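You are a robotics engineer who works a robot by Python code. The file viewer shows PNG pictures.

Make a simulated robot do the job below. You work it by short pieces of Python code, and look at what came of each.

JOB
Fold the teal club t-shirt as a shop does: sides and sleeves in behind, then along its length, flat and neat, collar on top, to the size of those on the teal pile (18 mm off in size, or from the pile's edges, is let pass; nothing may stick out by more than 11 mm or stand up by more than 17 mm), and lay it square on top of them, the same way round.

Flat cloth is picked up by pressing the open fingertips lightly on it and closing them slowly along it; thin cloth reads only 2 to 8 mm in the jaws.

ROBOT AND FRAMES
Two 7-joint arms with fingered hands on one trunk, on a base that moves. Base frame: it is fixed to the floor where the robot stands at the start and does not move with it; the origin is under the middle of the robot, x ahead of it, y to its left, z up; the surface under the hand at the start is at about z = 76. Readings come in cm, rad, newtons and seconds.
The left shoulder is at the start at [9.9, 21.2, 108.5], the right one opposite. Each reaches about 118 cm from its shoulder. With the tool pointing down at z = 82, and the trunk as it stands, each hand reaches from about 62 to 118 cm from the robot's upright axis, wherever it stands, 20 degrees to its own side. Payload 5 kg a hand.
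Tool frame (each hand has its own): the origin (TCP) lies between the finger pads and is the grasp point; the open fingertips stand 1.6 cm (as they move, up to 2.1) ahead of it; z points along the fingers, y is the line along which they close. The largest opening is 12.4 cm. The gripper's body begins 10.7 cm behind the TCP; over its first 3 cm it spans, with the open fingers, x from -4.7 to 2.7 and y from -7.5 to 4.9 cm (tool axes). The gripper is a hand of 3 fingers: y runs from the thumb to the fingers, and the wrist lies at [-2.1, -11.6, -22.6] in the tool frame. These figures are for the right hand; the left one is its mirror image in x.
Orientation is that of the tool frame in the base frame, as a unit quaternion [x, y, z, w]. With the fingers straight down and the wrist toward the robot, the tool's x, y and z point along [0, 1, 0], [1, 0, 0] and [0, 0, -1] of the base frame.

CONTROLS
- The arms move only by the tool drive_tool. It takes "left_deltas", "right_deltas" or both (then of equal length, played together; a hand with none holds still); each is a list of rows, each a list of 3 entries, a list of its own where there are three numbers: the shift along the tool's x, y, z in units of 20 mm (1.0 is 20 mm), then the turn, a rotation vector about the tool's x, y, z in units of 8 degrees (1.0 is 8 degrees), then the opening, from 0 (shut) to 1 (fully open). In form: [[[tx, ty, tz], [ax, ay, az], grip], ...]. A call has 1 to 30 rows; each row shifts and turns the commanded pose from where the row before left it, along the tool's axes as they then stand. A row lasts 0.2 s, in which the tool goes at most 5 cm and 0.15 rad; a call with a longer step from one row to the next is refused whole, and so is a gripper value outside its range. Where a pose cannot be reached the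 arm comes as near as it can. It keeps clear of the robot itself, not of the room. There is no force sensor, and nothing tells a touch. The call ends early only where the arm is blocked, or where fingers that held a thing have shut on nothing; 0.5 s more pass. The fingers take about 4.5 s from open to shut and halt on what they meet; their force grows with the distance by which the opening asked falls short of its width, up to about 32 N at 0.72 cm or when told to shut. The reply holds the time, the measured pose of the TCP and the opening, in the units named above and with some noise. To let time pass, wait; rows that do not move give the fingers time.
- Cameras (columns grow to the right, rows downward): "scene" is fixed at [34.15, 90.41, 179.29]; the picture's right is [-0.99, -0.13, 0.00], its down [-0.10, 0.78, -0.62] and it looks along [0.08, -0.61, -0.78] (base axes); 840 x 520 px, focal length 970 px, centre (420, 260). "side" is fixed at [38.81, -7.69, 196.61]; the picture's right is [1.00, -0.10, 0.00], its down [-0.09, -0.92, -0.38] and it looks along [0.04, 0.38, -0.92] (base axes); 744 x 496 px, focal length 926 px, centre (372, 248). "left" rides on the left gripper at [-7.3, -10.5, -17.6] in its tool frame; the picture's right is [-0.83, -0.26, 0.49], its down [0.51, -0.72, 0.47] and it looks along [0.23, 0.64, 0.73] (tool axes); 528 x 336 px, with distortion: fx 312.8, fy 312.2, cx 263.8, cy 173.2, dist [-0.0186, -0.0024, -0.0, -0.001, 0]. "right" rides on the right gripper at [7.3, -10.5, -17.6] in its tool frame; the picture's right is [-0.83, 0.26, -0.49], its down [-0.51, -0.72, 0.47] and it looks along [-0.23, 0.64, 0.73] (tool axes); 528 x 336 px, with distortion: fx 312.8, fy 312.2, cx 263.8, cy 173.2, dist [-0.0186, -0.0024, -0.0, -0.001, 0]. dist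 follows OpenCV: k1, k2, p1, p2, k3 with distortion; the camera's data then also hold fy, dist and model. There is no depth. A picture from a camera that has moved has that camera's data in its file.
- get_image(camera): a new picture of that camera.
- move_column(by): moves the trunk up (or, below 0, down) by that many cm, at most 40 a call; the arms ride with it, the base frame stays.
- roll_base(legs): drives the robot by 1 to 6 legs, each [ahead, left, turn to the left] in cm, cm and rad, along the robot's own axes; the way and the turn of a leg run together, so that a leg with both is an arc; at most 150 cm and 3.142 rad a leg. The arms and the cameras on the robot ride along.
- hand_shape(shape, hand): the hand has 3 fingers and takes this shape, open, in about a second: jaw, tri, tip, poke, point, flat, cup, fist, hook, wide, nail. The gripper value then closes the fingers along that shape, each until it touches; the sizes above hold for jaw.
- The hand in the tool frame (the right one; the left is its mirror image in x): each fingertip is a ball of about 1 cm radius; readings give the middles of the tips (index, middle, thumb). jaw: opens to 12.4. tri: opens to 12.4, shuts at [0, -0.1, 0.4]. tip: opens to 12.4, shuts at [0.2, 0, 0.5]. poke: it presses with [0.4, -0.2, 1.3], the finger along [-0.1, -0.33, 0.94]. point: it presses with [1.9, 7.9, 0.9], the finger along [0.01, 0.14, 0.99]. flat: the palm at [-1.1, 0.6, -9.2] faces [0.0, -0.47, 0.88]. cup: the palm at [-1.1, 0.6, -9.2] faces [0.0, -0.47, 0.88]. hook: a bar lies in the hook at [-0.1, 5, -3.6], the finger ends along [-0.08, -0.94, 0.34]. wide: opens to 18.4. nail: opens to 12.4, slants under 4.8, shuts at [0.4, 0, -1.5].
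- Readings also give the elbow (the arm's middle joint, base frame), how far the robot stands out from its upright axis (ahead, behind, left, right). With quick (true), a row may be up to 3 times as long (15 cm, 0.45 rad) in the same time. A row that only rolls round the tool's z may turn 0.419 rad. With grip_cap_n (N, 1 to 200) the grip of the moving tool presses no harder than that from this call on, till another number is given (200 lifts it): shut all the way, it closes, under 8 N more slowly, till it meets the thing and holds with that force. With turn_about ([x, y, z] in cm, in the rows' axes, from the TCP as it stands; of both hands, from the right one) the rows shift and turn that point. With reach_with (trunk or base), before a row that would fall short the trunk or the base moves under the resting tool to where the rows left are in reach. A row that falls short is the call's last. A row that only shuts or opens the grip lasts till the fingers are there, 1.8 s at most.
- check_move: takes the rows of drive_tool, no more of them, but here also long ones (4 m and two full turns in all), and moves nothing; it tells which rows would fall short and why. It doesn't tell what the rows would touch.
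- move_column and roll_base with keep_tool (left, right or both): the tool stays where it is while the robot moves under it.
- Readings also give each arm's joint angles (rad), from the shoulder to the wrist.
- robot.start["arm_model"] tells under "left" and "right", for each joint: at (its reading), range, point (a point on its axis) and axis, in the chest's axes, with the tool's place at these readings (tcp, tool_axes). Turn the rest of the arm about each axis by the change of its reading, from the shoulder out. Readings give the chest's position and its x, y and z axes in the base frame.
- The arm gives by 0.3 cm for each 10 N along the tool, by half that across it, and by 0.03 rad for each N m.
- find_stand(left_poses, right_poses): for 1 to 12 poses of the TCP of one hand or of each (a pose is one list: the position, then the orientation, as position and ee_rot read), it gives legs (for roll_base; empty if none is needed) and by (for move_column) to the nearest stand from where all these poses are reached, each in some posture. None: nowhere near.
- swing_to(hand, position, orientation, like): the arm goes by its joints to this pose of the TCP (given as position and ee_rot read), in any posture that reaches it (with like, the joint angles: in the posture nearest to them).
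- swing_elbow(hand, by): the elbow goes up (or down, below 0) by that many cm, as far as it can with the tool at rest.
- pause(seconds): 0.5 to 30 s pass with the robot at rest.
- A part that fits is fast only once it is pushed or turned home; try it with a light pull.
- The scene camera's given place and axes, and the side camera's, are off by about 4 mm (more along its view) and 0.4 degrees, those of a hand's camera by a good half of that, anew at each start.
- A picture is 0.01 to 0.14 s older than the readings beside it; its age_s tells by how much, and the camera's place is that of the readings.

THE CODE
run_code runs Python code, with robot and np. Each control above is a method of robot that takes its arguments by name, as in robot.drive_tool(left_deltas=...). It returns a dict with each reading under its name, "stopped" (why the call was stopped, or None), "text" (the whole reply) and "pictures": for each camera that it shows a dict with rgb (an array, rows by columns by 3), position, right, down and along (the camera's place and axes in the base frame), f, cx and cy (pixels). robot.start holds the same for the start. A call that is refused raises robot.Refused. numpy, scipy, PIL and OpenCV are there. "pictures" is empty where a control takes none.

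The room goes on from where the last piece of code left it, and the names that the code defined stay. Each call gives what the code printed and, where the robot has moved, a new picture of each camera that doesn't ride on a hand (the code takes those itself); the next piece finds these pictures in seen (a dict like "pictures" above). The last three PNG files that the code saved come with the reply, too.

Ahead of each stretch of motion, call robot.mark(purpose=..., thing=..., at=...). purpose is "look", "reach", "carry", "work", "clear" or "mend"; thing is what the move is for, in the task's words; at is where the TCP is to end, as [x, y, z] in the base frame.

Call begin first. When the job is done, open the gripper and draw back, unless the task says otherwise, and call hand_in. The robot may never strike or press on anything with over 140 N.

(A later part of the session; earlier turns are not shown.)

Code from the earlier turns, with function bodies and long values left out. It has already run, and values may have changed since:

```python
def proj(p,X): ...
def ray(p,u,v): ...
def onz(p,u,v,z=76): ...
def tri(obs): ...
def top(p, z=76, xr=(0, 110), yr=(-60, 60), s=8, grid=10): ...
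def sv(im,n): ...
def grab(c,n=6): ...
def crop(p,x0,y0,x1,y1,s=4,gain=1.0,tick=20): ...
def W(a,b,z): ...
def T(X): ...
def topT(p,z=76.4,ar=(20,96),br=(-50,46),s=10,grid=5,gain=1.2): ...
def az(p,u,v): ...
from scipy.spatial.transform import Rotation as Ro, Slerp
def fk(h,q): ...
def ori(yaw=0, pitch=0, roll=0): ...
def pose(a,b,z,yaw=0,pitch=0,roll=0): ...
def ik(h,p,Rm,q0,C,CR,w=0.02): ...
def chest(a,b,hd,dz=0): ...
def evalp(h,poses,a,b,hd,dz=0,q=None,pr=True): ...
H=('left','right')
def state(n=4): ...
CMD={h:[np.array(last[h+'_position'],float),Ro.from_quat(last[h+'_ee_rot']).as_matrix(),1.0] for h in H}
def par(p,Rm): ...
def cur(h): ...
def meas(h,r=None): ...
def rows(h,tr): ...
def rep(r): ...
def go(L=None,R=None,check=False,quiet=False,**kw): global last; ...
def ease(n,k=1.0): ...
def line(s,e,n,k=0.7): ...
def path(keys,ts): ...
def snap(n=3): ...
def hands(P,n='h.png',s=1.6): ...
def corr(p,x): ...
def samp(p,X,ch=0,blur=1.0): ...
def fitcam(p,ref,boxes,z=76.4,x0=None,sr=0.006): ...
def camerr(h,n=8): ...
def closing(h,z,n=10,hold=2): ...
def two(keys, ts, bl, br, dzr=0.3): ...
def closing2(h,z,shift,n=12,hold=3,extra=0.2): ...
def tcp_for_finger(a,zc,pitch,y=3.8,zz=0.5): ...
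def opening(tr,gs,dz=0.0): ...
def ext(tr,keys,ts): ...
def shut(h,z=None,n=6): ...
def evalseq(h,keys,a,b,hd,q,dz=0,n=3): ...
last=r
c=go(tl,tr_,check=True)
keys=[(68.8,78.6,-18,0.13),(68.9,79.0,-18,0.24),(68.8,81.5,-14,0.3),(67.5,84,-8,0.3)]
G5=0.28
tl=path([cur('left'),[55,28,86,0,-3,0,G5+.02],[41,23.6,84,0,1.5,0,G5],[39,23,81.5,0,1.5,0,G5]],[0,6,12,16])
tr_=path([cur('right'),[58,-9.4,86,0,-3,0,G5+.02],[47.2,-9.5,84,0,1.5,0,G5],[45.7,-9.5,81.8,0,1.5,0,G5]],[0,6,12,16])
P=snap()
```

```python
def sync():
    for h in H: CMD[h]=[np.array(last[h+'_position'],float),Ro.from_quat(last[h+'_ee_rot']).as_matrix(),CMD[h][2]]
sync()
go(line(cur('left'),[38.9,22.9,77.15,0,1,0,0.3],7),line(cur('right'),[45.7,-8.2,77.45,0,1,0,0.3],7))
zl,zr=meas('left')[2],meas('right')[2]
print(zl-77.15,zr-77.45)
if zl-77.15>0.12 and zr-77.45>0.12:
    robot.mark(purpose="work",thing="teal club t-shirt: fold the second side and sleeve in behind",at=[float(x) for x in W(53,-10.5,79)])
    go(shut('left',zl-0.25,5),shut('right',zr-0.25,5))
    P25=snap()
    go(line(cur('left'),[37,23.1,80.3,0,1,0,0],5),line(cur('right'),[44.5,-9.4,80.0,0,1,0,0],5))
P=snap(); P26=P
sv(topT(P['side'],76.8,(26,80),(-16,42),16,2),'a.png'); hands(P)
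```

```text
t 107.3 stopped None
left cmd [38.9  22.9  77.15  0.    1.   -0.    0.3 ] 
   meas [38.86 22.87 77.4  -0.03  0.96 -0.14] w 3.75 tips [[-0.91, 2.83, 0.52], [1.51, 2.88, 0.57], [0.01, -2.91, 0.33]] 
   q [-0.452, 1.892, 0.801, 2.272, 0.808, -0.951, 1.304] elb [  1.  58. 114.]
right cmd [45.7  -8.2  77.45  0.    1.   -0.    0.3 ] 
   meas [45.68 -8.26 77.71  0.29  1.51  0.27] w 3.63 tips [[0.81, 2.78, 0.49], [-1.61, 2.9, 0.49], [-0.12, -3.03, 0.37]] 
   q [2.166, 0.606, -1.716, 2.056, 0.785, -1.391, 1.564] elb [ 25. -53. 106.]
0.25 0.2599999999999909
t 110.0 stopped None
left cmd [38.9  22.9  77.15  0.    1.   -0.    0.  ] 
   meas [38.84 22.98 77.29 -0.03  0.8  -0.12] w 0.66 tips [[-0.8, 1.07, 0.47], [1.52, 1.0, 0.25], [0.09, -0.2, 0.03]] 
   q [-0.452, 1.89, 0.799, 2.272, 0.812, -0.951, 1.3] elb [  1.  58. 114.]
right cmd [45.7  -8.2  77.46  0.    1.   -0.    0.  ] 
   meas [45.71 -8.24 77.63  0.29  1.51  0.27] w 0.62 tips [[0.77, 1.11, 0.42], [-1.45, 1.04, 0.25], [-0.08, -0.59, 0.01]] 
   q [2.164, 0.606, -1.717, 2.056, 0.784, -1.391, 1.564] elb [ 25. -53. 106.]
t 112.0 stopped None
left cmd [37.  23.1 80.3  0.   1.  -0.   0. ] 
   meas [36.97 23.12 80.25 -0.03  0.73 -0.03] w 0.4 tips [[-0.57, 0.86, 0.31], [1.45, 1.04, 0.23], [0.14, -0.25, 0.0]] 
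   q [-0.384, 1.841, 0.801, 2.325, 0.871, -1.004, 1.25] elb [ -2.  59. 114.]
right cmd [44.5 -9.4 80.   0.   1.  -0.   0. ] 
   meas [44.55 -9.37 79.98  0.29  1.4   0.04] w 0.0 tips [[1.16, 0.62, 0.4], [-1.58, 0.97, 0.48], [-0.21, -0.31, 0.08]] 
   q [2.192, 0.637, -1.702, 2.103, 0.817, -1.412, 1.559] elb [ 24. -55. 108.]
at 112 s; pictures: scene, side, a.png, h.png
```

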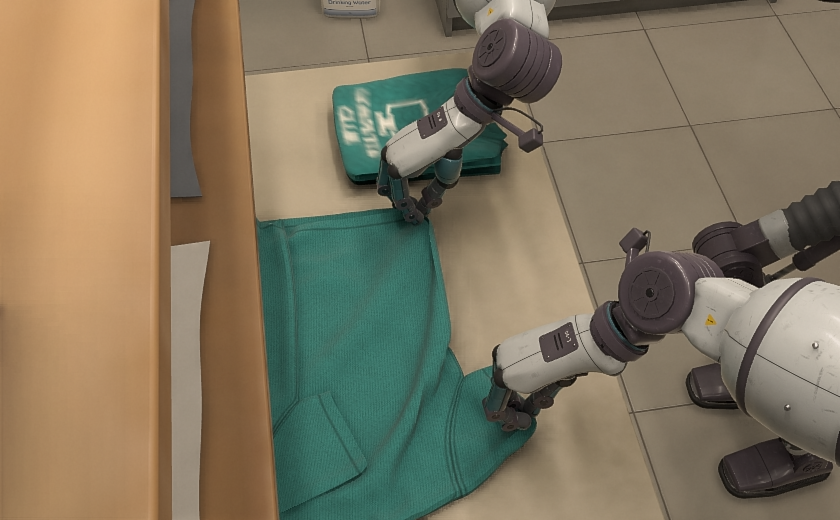

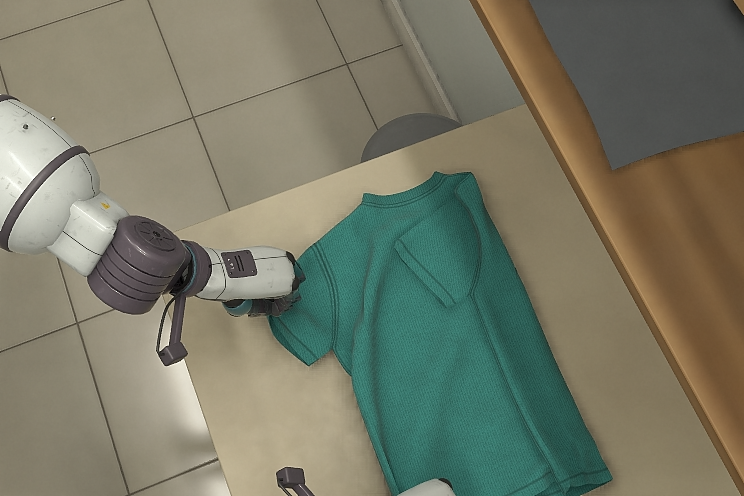

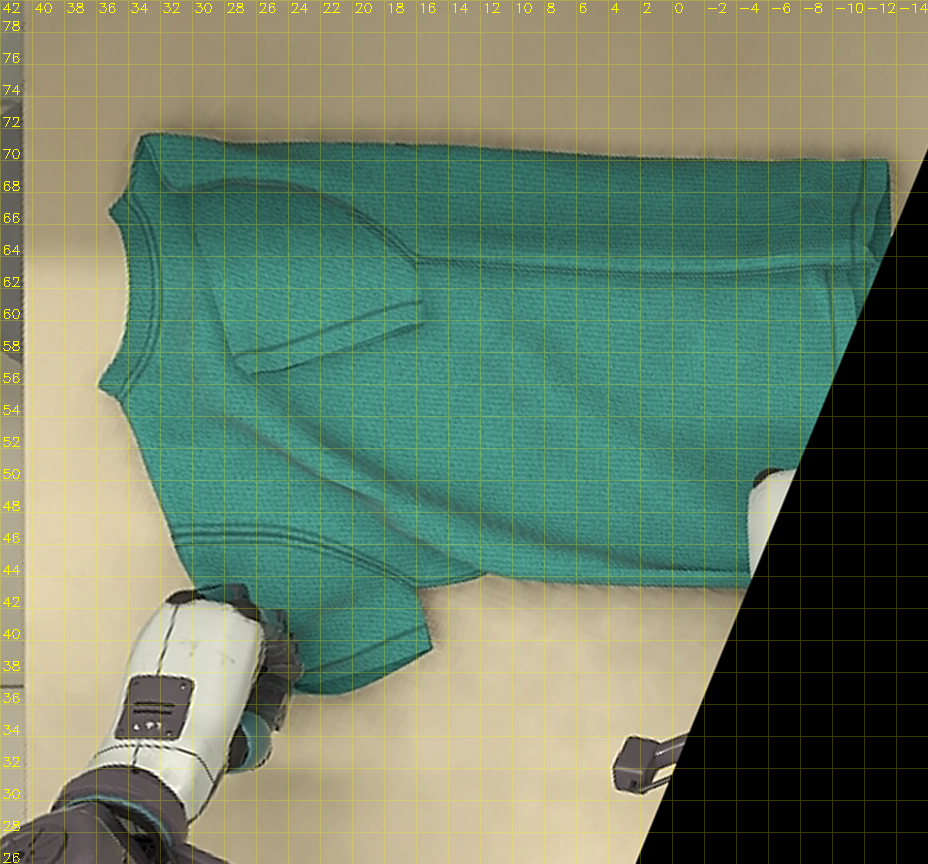

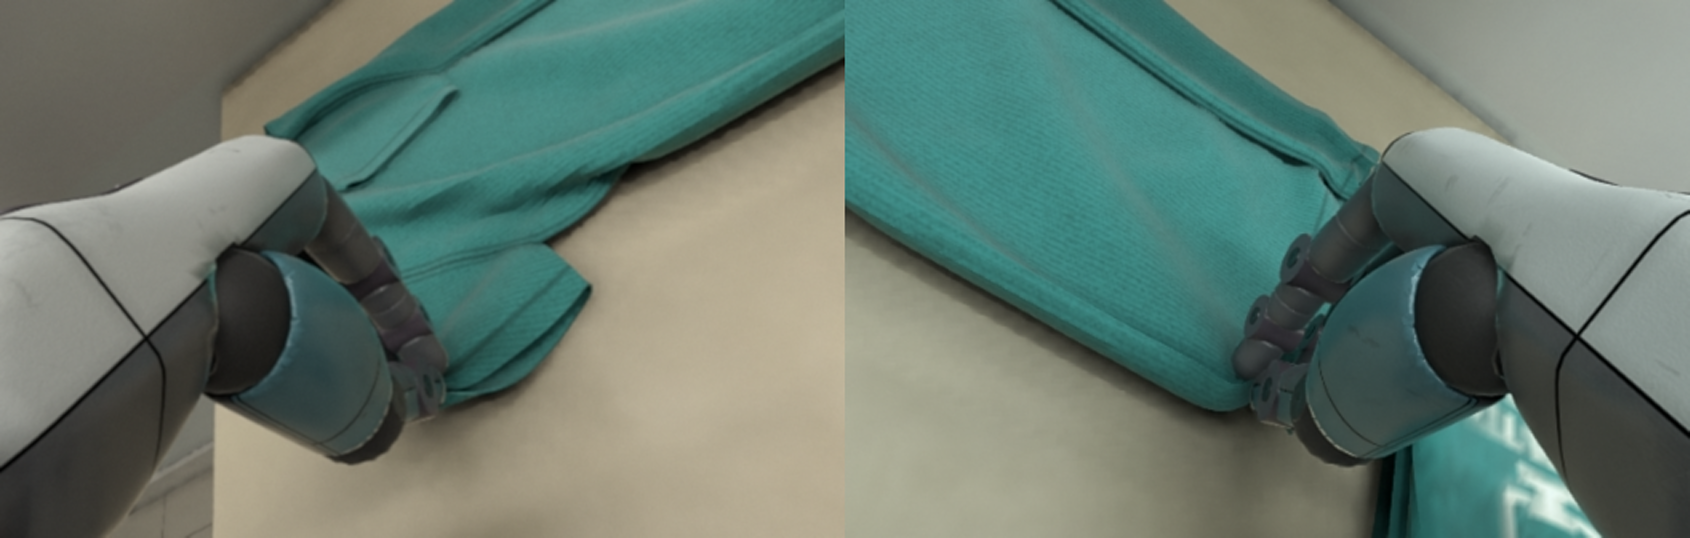

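```python
P=snap(6)
sv(np.vstack([np.hstack([crop(Q['left'],220,130,420,290,3,1.5),crop(Q['right'],110,130,310,290,3,1.5)]) for Q in (P25,P)]),'b.png')
sv(np.hstack([crop(P['scene'],370,180,470,300,6,1.5),crop(P['scene'],440,340,560,460,6,1.5)]),'a.png')
```

```text
at 112 s; pictures: b.png, a.png
```

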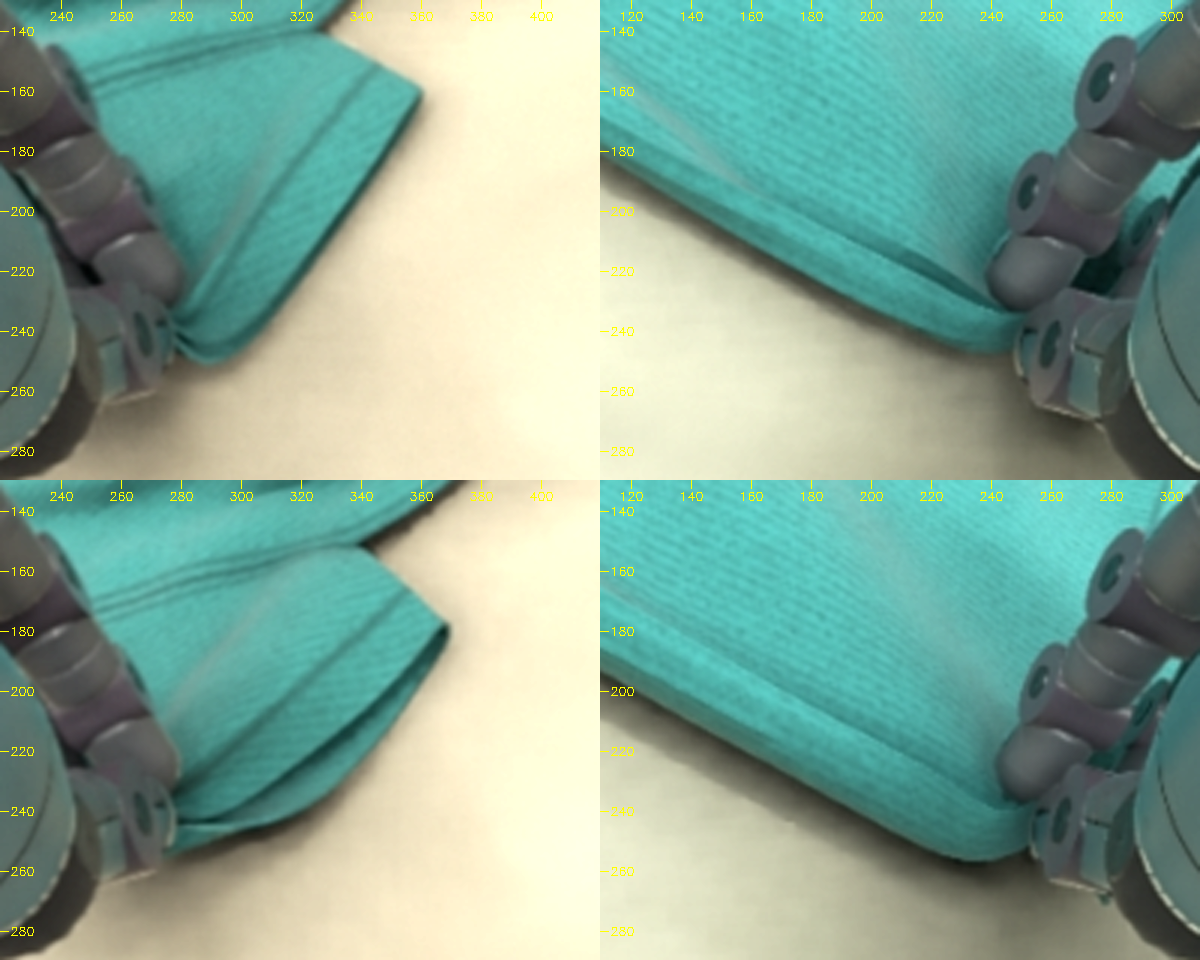

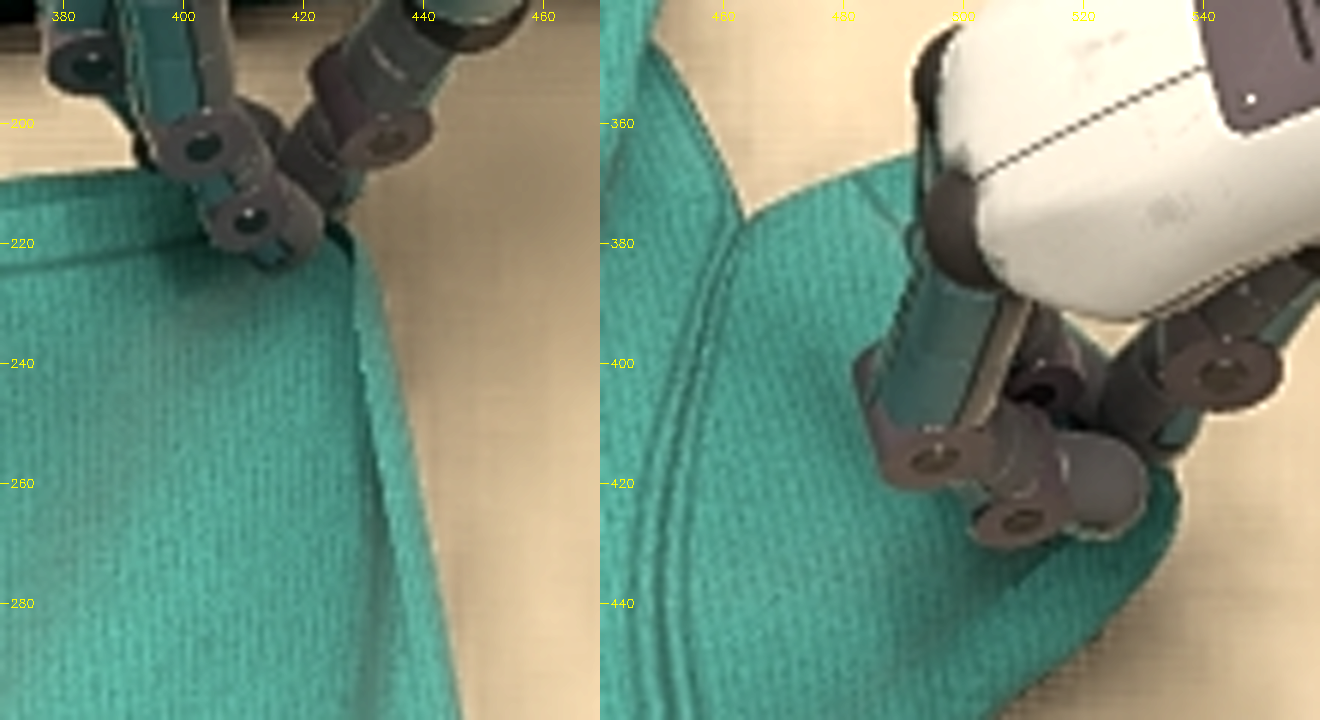

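```python
go(line(cur('left'),[32.0,23.8,79.3,0,-2,0,0],8),line(cur('right'),[39.0,-9.3,79.3,0,3,0,0],8))
P=snap(); P27=P
sv(topT(P['side'],76.8,(26,76),(-16,42),16,2),'a.png'); hands(P)
```

```text
t 114.3 stopped None
left cmd [32.  23.8 79.3 -0.  -2.   0.   0. ] 
   meas [31.92 23.89 79.28 -0.03 -2.29  0.01] w 0.4 tips [[-0.57, 0.86, 0.31], [1.45, 1.04, 0.23], [0.14, -0.25, 0.0]] 
   q [-0.365, 1.74, 0.791, 2.407, 0.902, -1.068, 1.189] elb [ -6.  60. 112.]
right cmd [39.  -9.3 79.3  0.   3.   0.   0. ] 
   meas [39.   -9.32 79.27  0.3   3.18 -0.07] w 0.0 tips [[1.02, 0.72, 0.44], [-1.49, 1.08, 0.53], [-0.21, -0.31, 0.08]] 
   q [2.178, 0.651, -1.721, 2.248, 0.747, -1.497, 1.665] elb [ 24. -55. 107.]
at 114 s; pictures: scene, side, a.png, h.png
```

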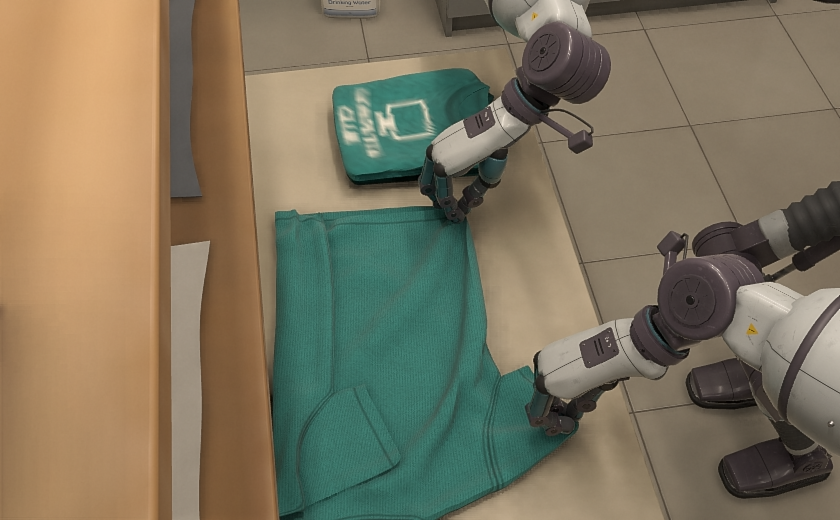

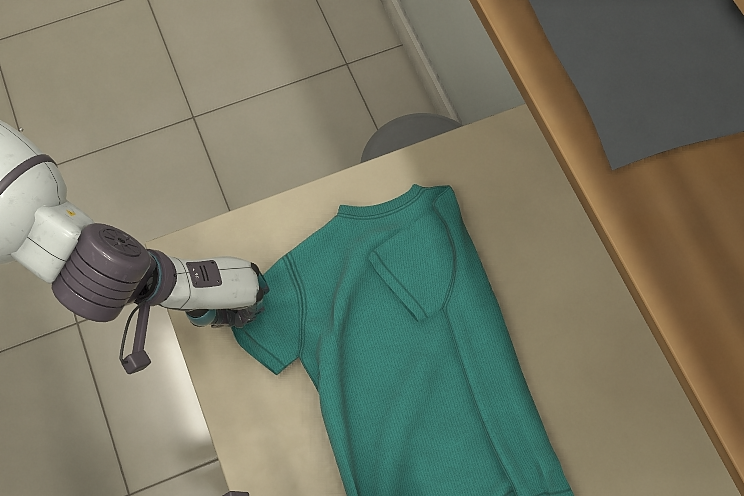

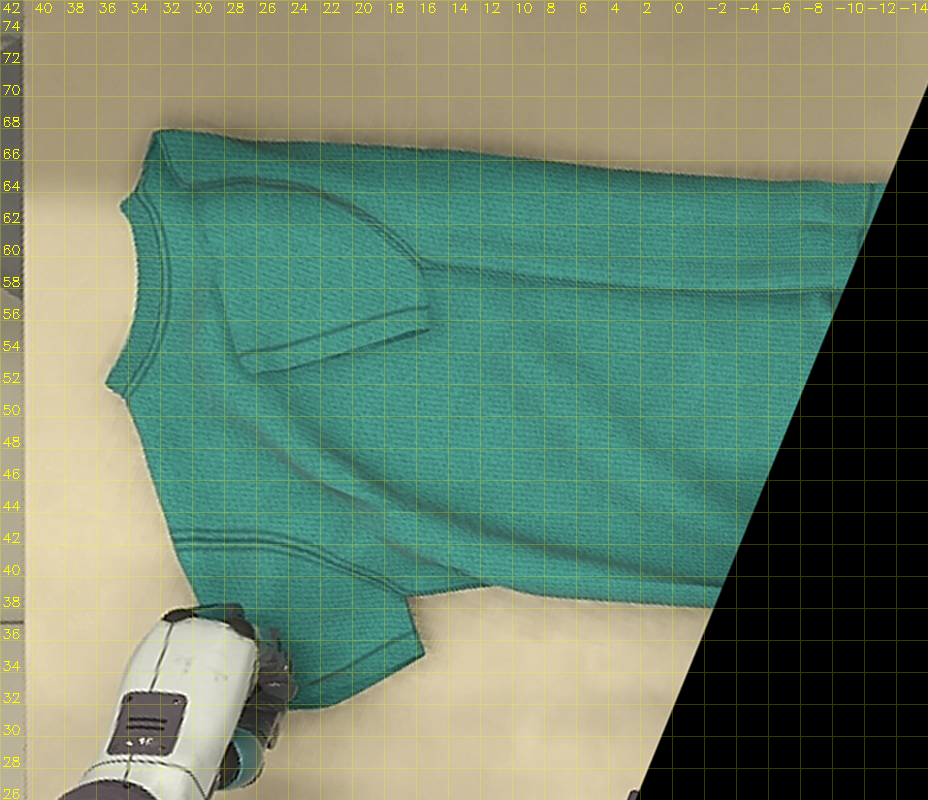

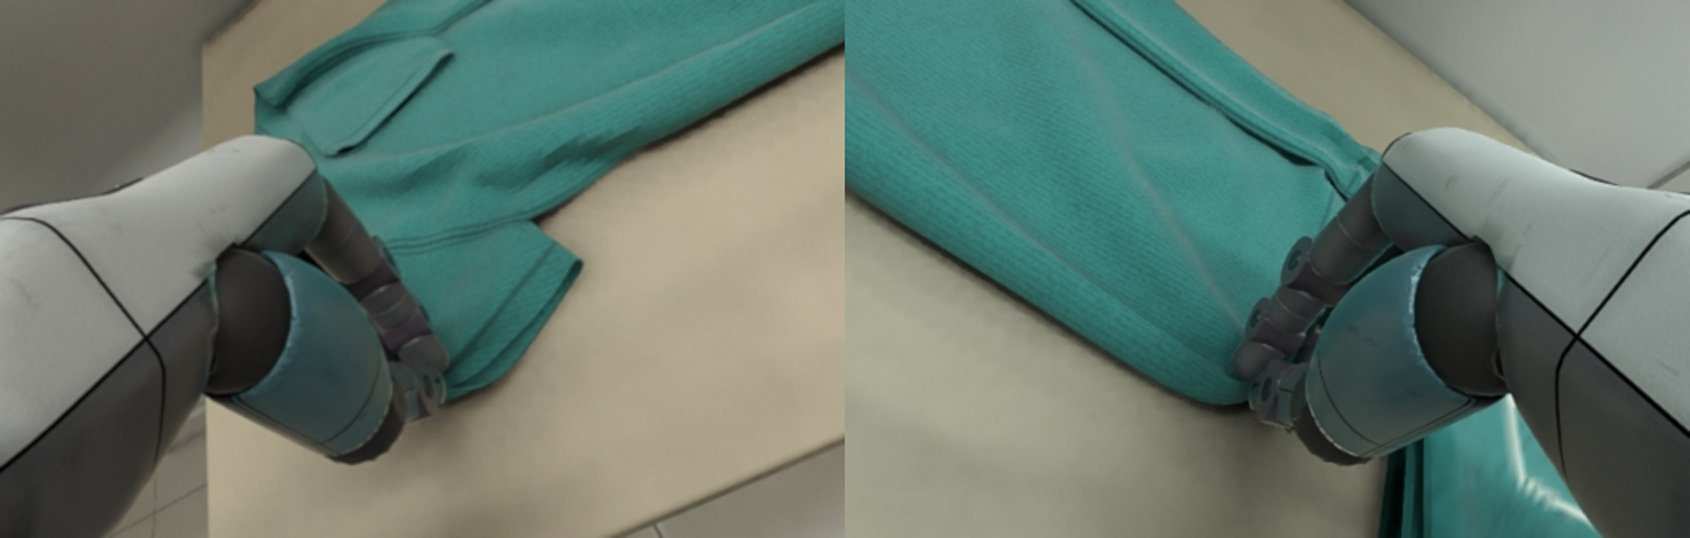

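```python
def arc(c,b0,b1,R,th,pitch,zc=76.6,yaw=0):
    t=np.radians(th); f=(1-np.cos(t))/2
    return np.stack([c-R*np.cos(t),b0+(b1-b0)*f,zc+R*np.sin(t),np.full_like(t,yaw),pitch,0*t,0*t],1)
e=ease(12,0.6)
tl=arc(46.9,23.8,21.6,15.1-0.4*e,10+80*e,-2+2*e); tr_=arc(44.6,-9.3,-10.1,6.2+0.0*e,26+64*e,3-3*e)
go(tl,tr_)
P=snap(); P28=P
hands(P)
sv(np.hstack([crop(P['scene'],350,170,530,450,3,1.5),crop(P['side'],280,200,460,480,3,1.5)]),'a.png')
```

```text
t 117.2 stopped None
left cmd [46.9 22.7 91.3  0.  -0.   0.   0. ] 
   meas [46.9  22.66 91.29 -0.03 -0.32  0.05] w 0.4 tips [[-0.57, 0.86, 0.31], [1.45, 1.04, 0.23], [0.14, -0.25, 0.0]] 
   q [-0.29, 2.016, 0.922, 2.075, 1.225, -1.018, 1.049] elb [  4.  55. 121.]
right cmd [44.6 -9.7 82.8  0.  -0.   0.   0. ] 
   meas [44.63 -9.71 82.81  0.39  0.28  0.2 ] w 0.0 tips [[1.02, 0.72, 0.44], [-1.49, 1.08, 0.53], [-0.21, -0.31, 0.08]] 
   q [2.222, 0.648, -1.662, 2.101, 0.892, -1.429, 1.517] elb [ 24. -55. 109.]
at 118 s; pictures: scene, side, h.png, a.png
```

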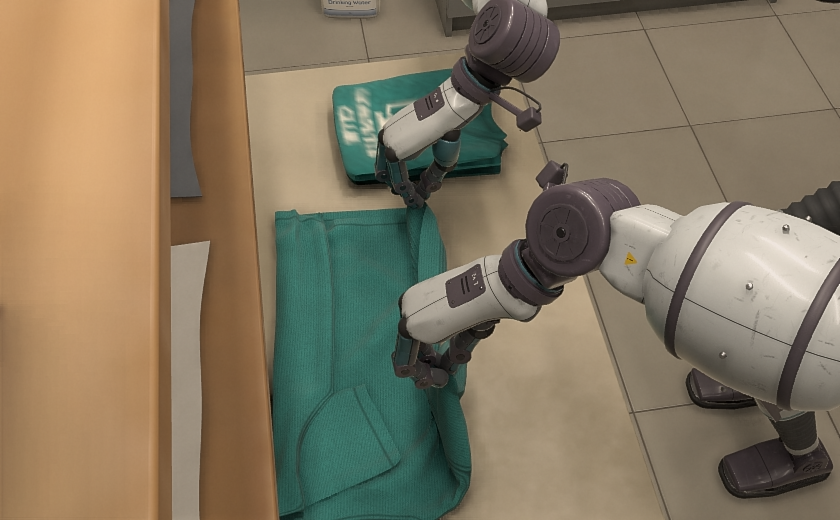

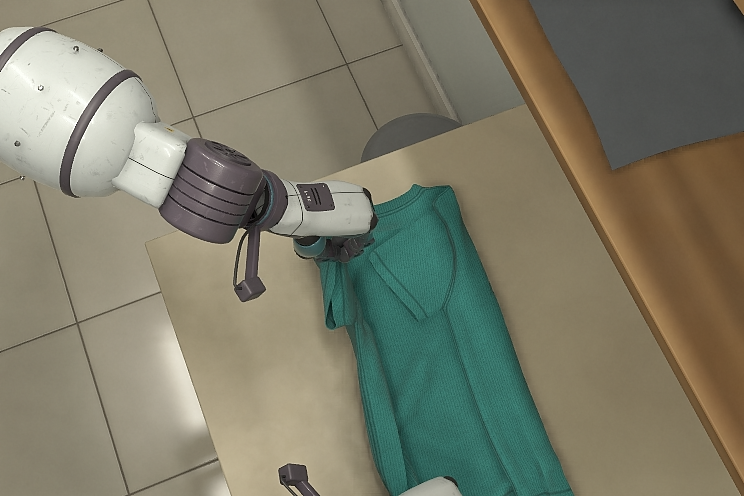

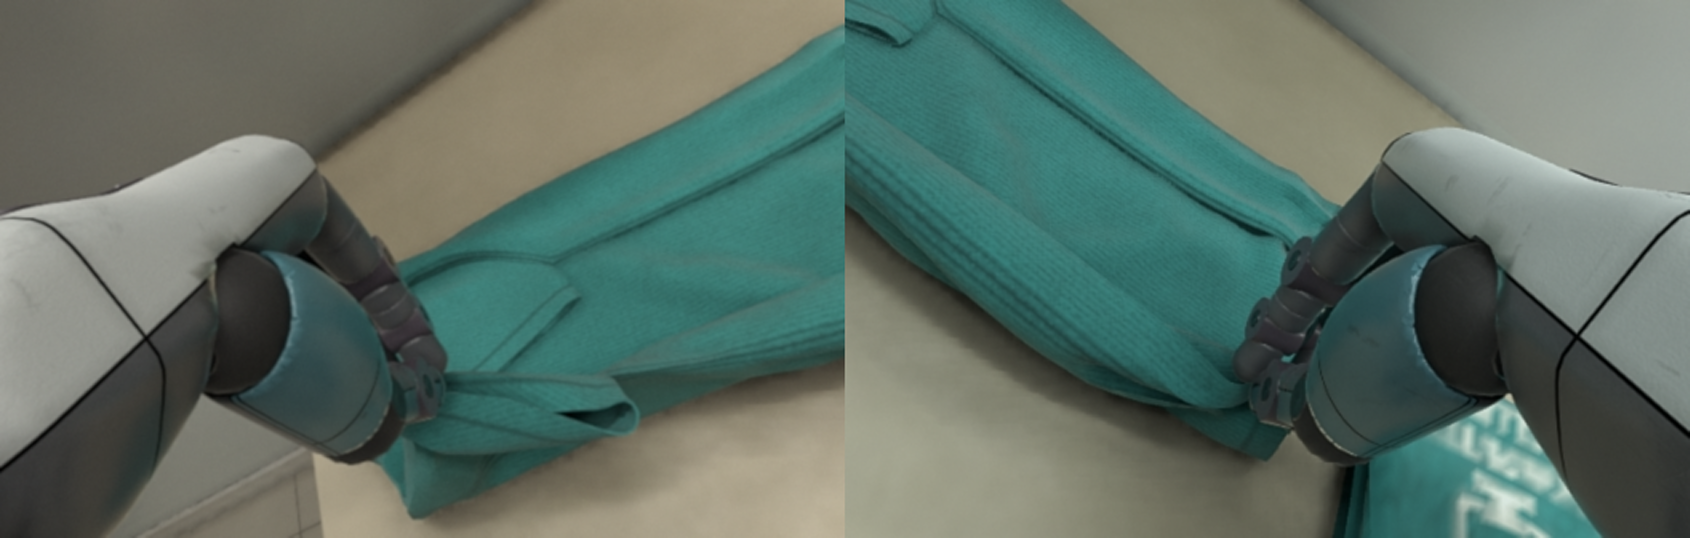

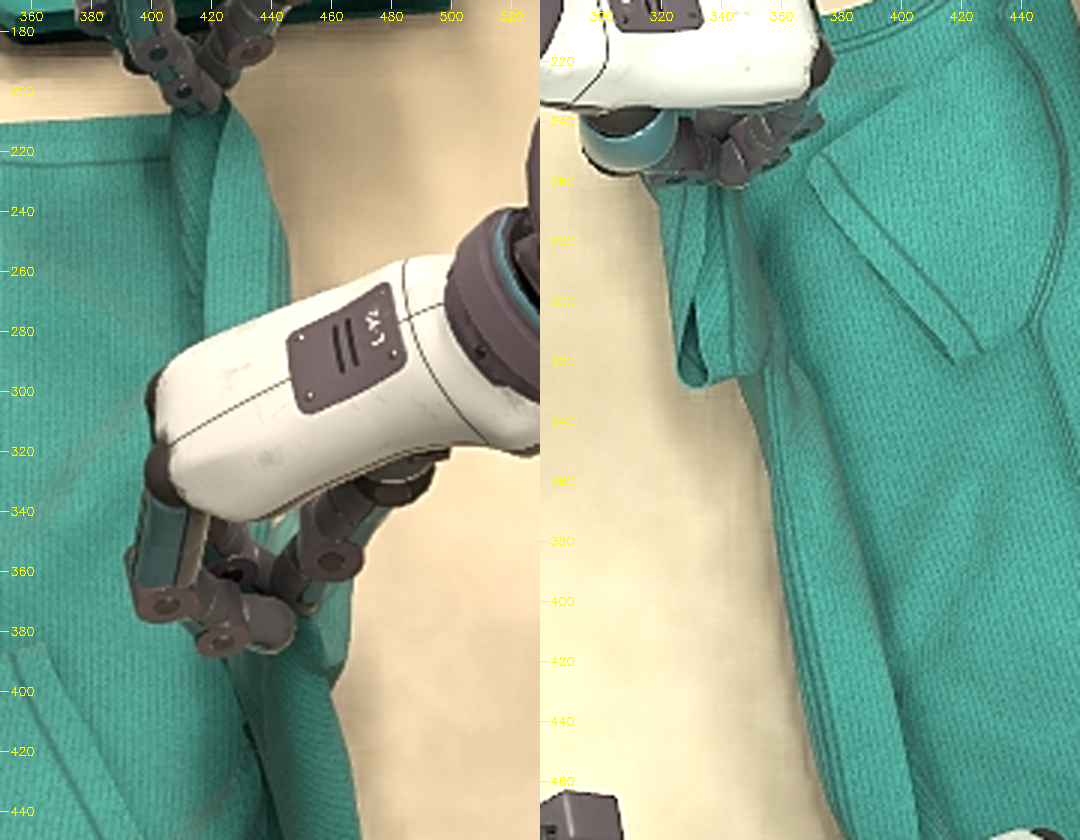

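```python
e=ease(12,0.6)
tl=arc(46.9,23.8,21.6,14.7-0.5*e,90+76*e,-18*e); tr_=arc(44.6,-9.3,-10.1,6.2-0.2*e,90+62*e,-18*e)
go(tl,tr_)
P=snap(); P29=P
hands(P)
sv(np.vstack([topT(P['side'],77,(38,72),(-16,42),18,2),topT(P['scene'],76.8,(38,68),(-16,42),18,2)]),'a.png')
```

```text
t 120.4 stopped None
left cmd [ 60.68  21.63  80.04   0.   -18.     0.     0.  ] 
   meas [ 60.67  21.6   79.99  -0.11 -18.03   0.33] w 0.4 tips [[-0.57, 0.86, 0.31], [1.45, 1.04, 0.23], [0.14, -0.25, 0.0]] 
   q [-0.599, 2.389, 0.953, 1.457, 1.651, -0.965, 0.675] elb [ 20.  44. 119.]
right cmd [ 49.9  -10.05  79.42   0.   -18.     0.     0.  ] 
   meas [ 49.94  -9.99  79.44   0.4  -17.63  -0.15] w 0.0 tips [[1.04, 0.64, 0.47], [-1.49, 1.08, 0.53], [-0.21, -0.31, 0.08]] 
   q [2.197, 0.564, -1.644, 1.759, 1.23, -1.377, 1.229] elb [ 26. -52. 108.]
at 120 s; pictures: scene, side, h.png, a.png
```

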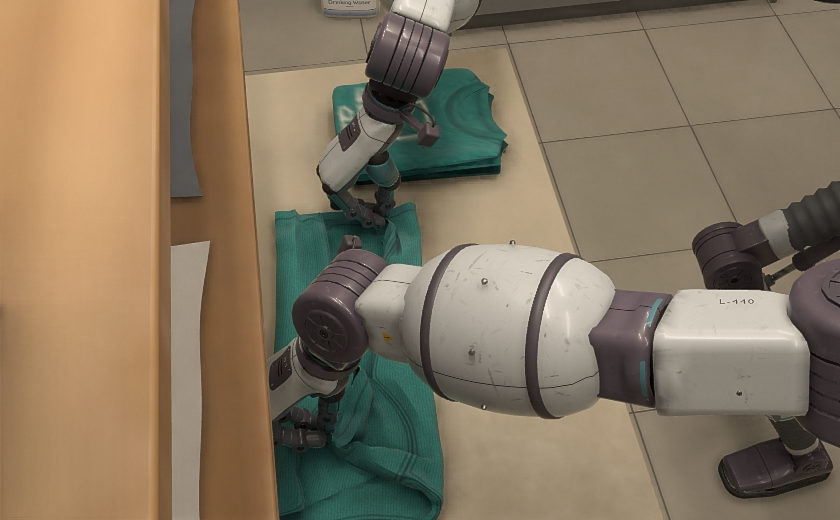

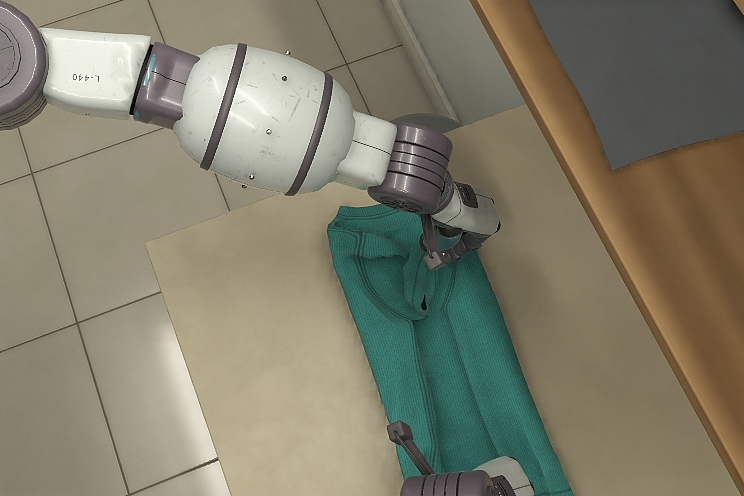

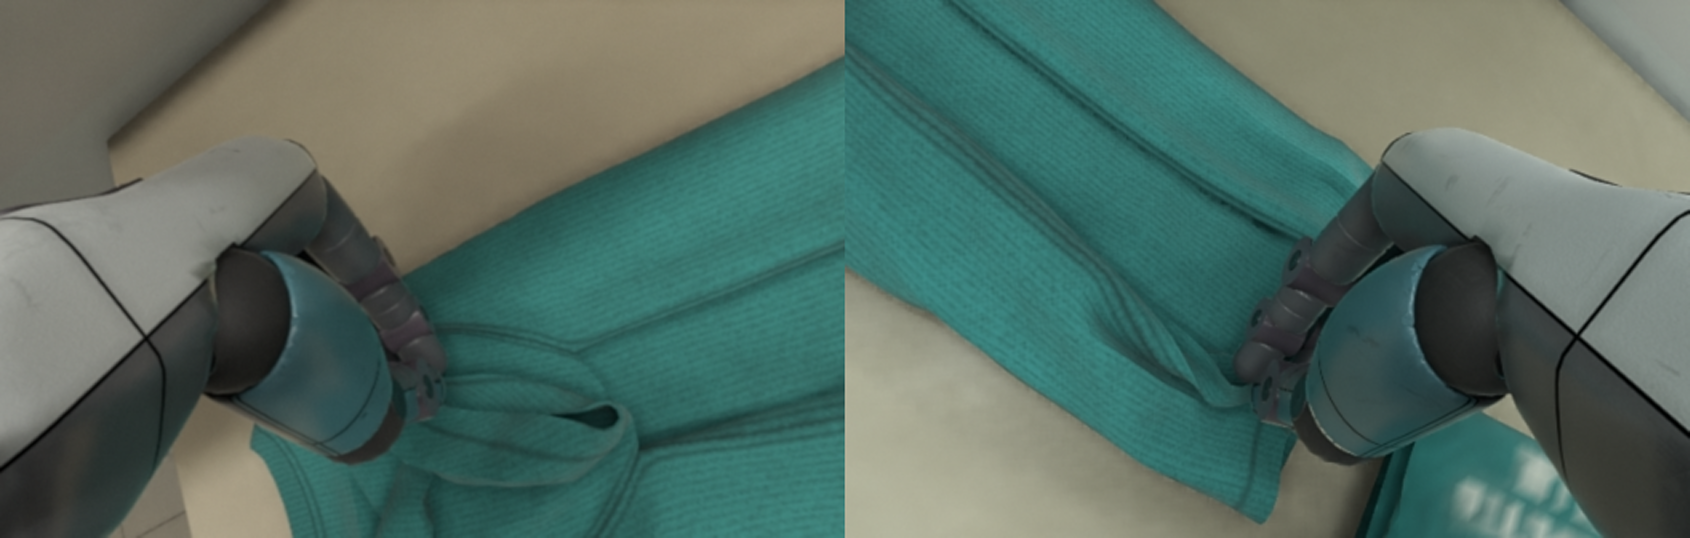

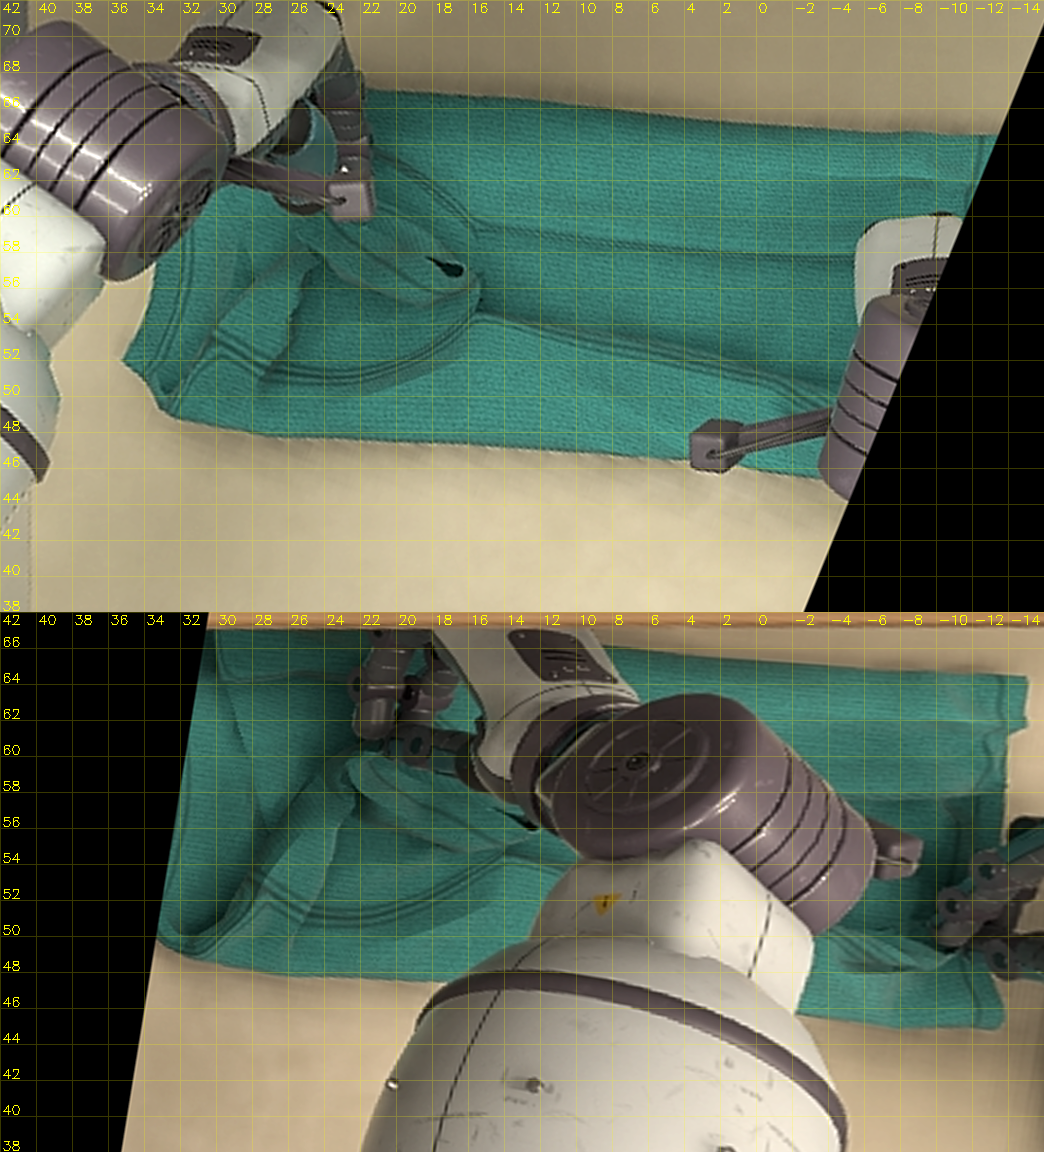

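```python
tl=line(cur('left'),[62.0,22.5,79.6,0,-18,0,0],4); tr_=line(cur('right'),[50.2,-10.2,79.2,0,-18,0,0],4)
go(tl,tr_,quiet=True)
robot.mark(purpose="clear",thing="teal club t-shirt, second fold",at=[float(x) for x in W(48,-12,92)])
tl=opening(tl,[0.13,0.13,0.17,0.21,0.25],0.4); tr_=opening(tr_,[0.13,0.13,0.17,0.21,0.25],0.4)
tl=ext(tl,[[62.5,22.6,83,0,-14,0,0.3],[56,22,90,0,-6,0,0.3],[42,18,96,5,0,0,0.3]],[4,8,15])
tr_=ext(tr_,[[50.7,-10.2,82.6,0,-14,0,0.3],[51.5,-12,87,5,-6,0,0.3],[52,-17,90,15,0,0,0.3]],[4,8,15])
go(tl,tr_)
P=snap(); P30=P
hands(P)
sv(np.vstack([topT(P['side'],77,(38,72),(-16,42),18,2),topT(P['scene'],76.8,(38,68),(-16,42),18,2)]),'a.png')
```

```text
t 127.1 stopped None
left cmd [42.  18.  96.   5.  -0.   0.   0.3] 
   meas [42.   17.95 96.02  4.65  0.09  0.06] w 3.71 tips [[-0.89, 2.76, 0.53], [1.45, 2.77, 0.53], [0.01, -2.84, 0.39]] 
   q [-0.19, 2.054, 0.949, 2.213, 1.25, -1.169, 1.255] elb [  4.  54. 124.]
right cmd [ 52.  -17.   90.   15.   -0.    0.    0.3] 
   meas [ 52.07 -16.95  90.07  15.05   0.21  -0.14] w 3.59 tips [[0.9, 2.81, 0.45], [-1.49, 2.76, 0.53], [0.0, -2.86, 0.34]] 
   q [2.293, 0.791, -1.592, 1.939, 1.117, -1.196, 0.981] elb [ 20. -61. 112.]
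at 127 s; pictures: scene, side, h.png, a.png
```

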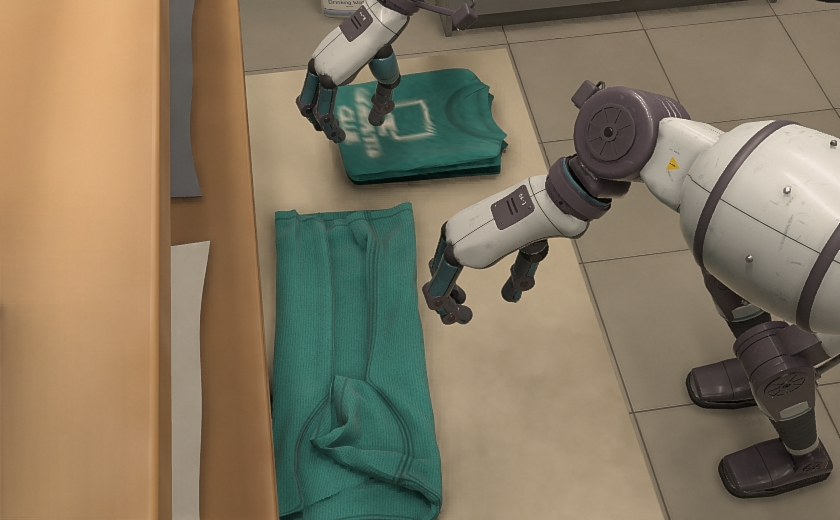

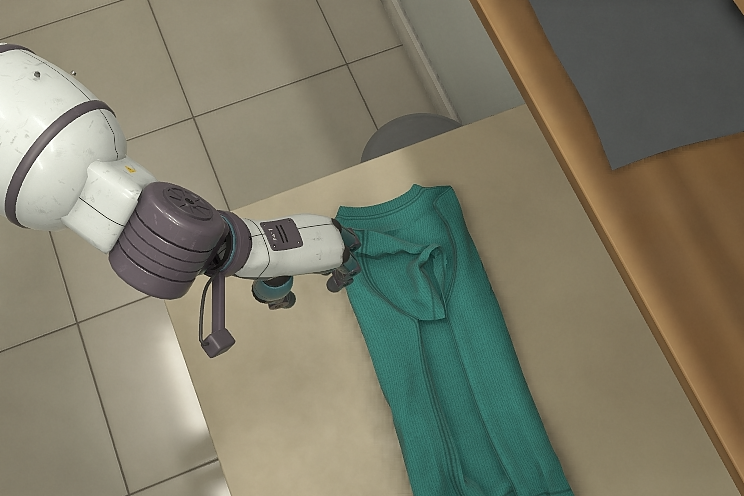

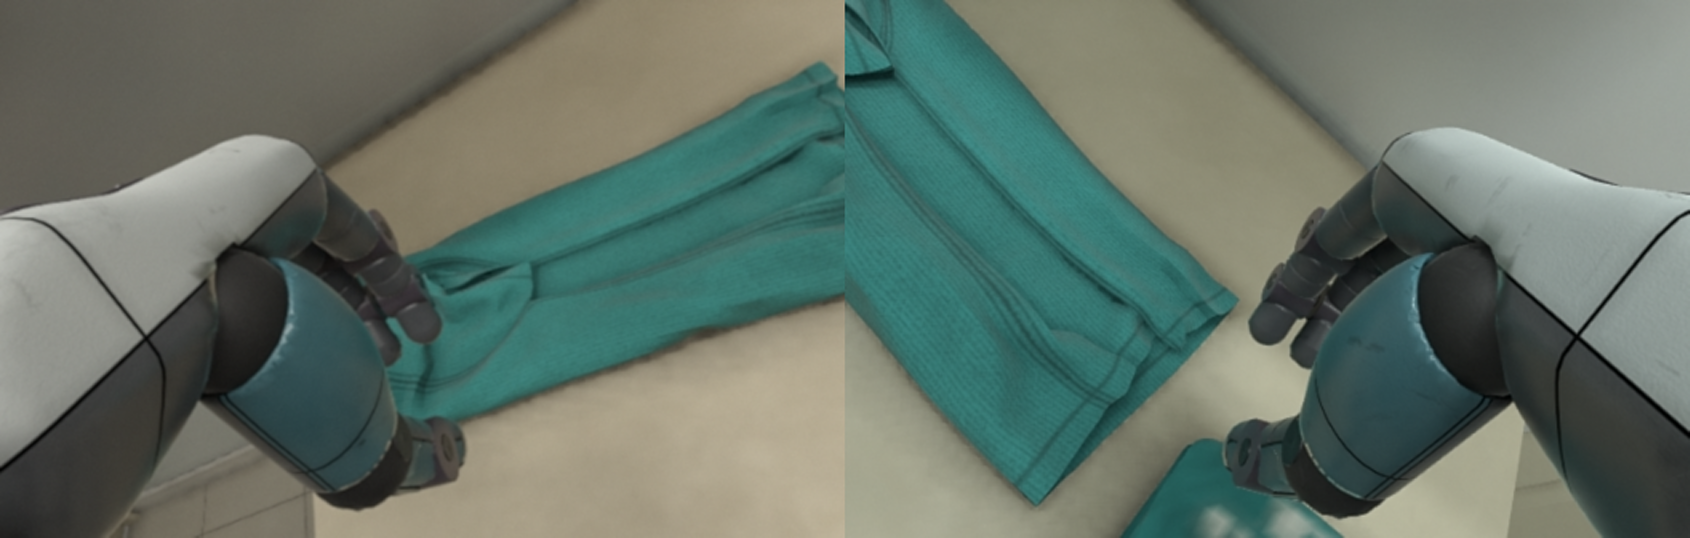

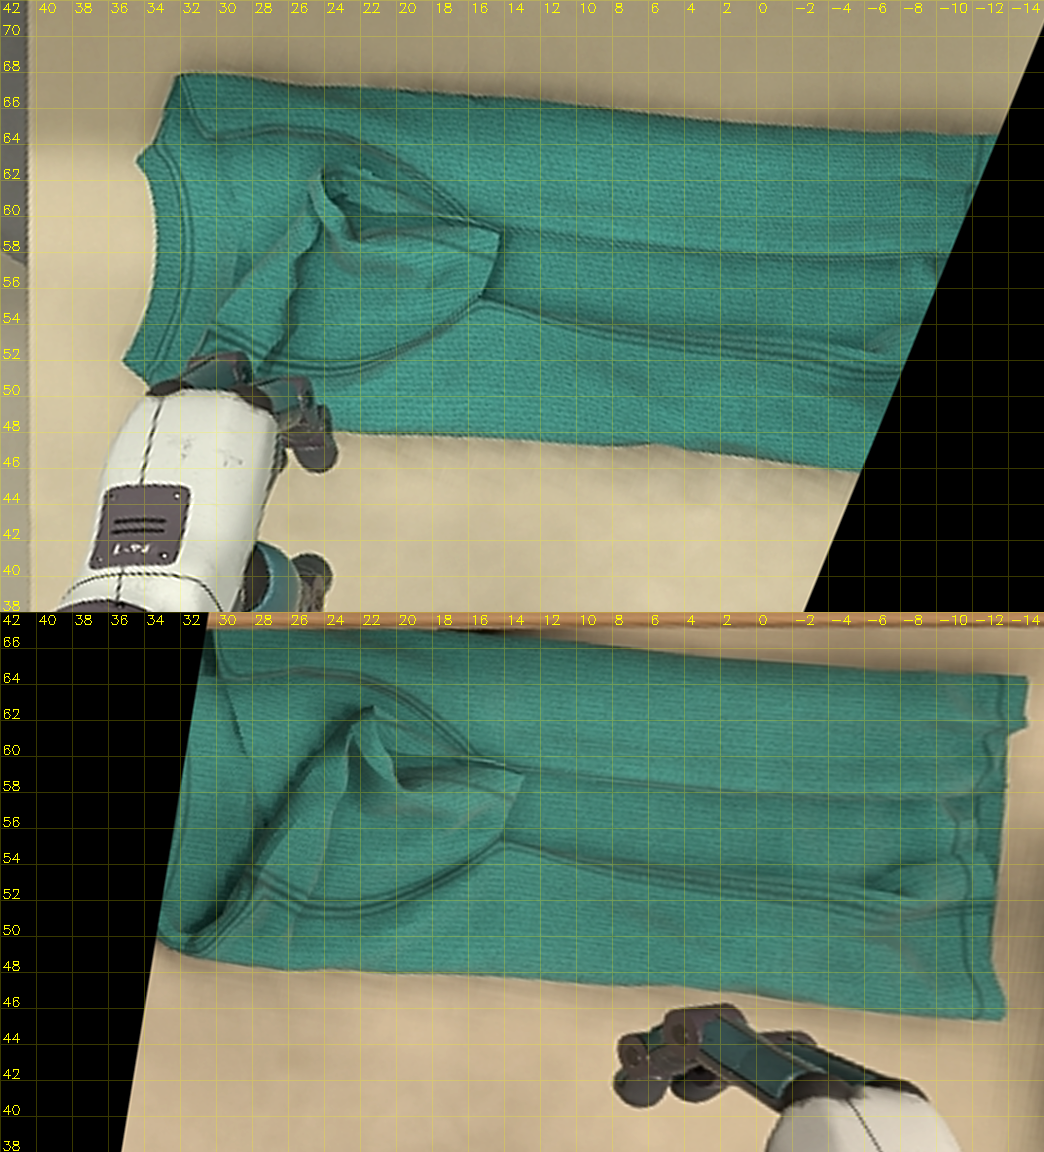

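```python
P=snap(8); P30=P
sv(np.hstack([crop(P['scene'],270,360,450,520,4,1.6),crop(P['side'],330,175,490,335,4,1.6)]),'a.png')
sv(crop(P['left'],220,130,380,290,5,1.6),'b.png')
```

```text
at 127 s; pictures: a.png, b.png
```

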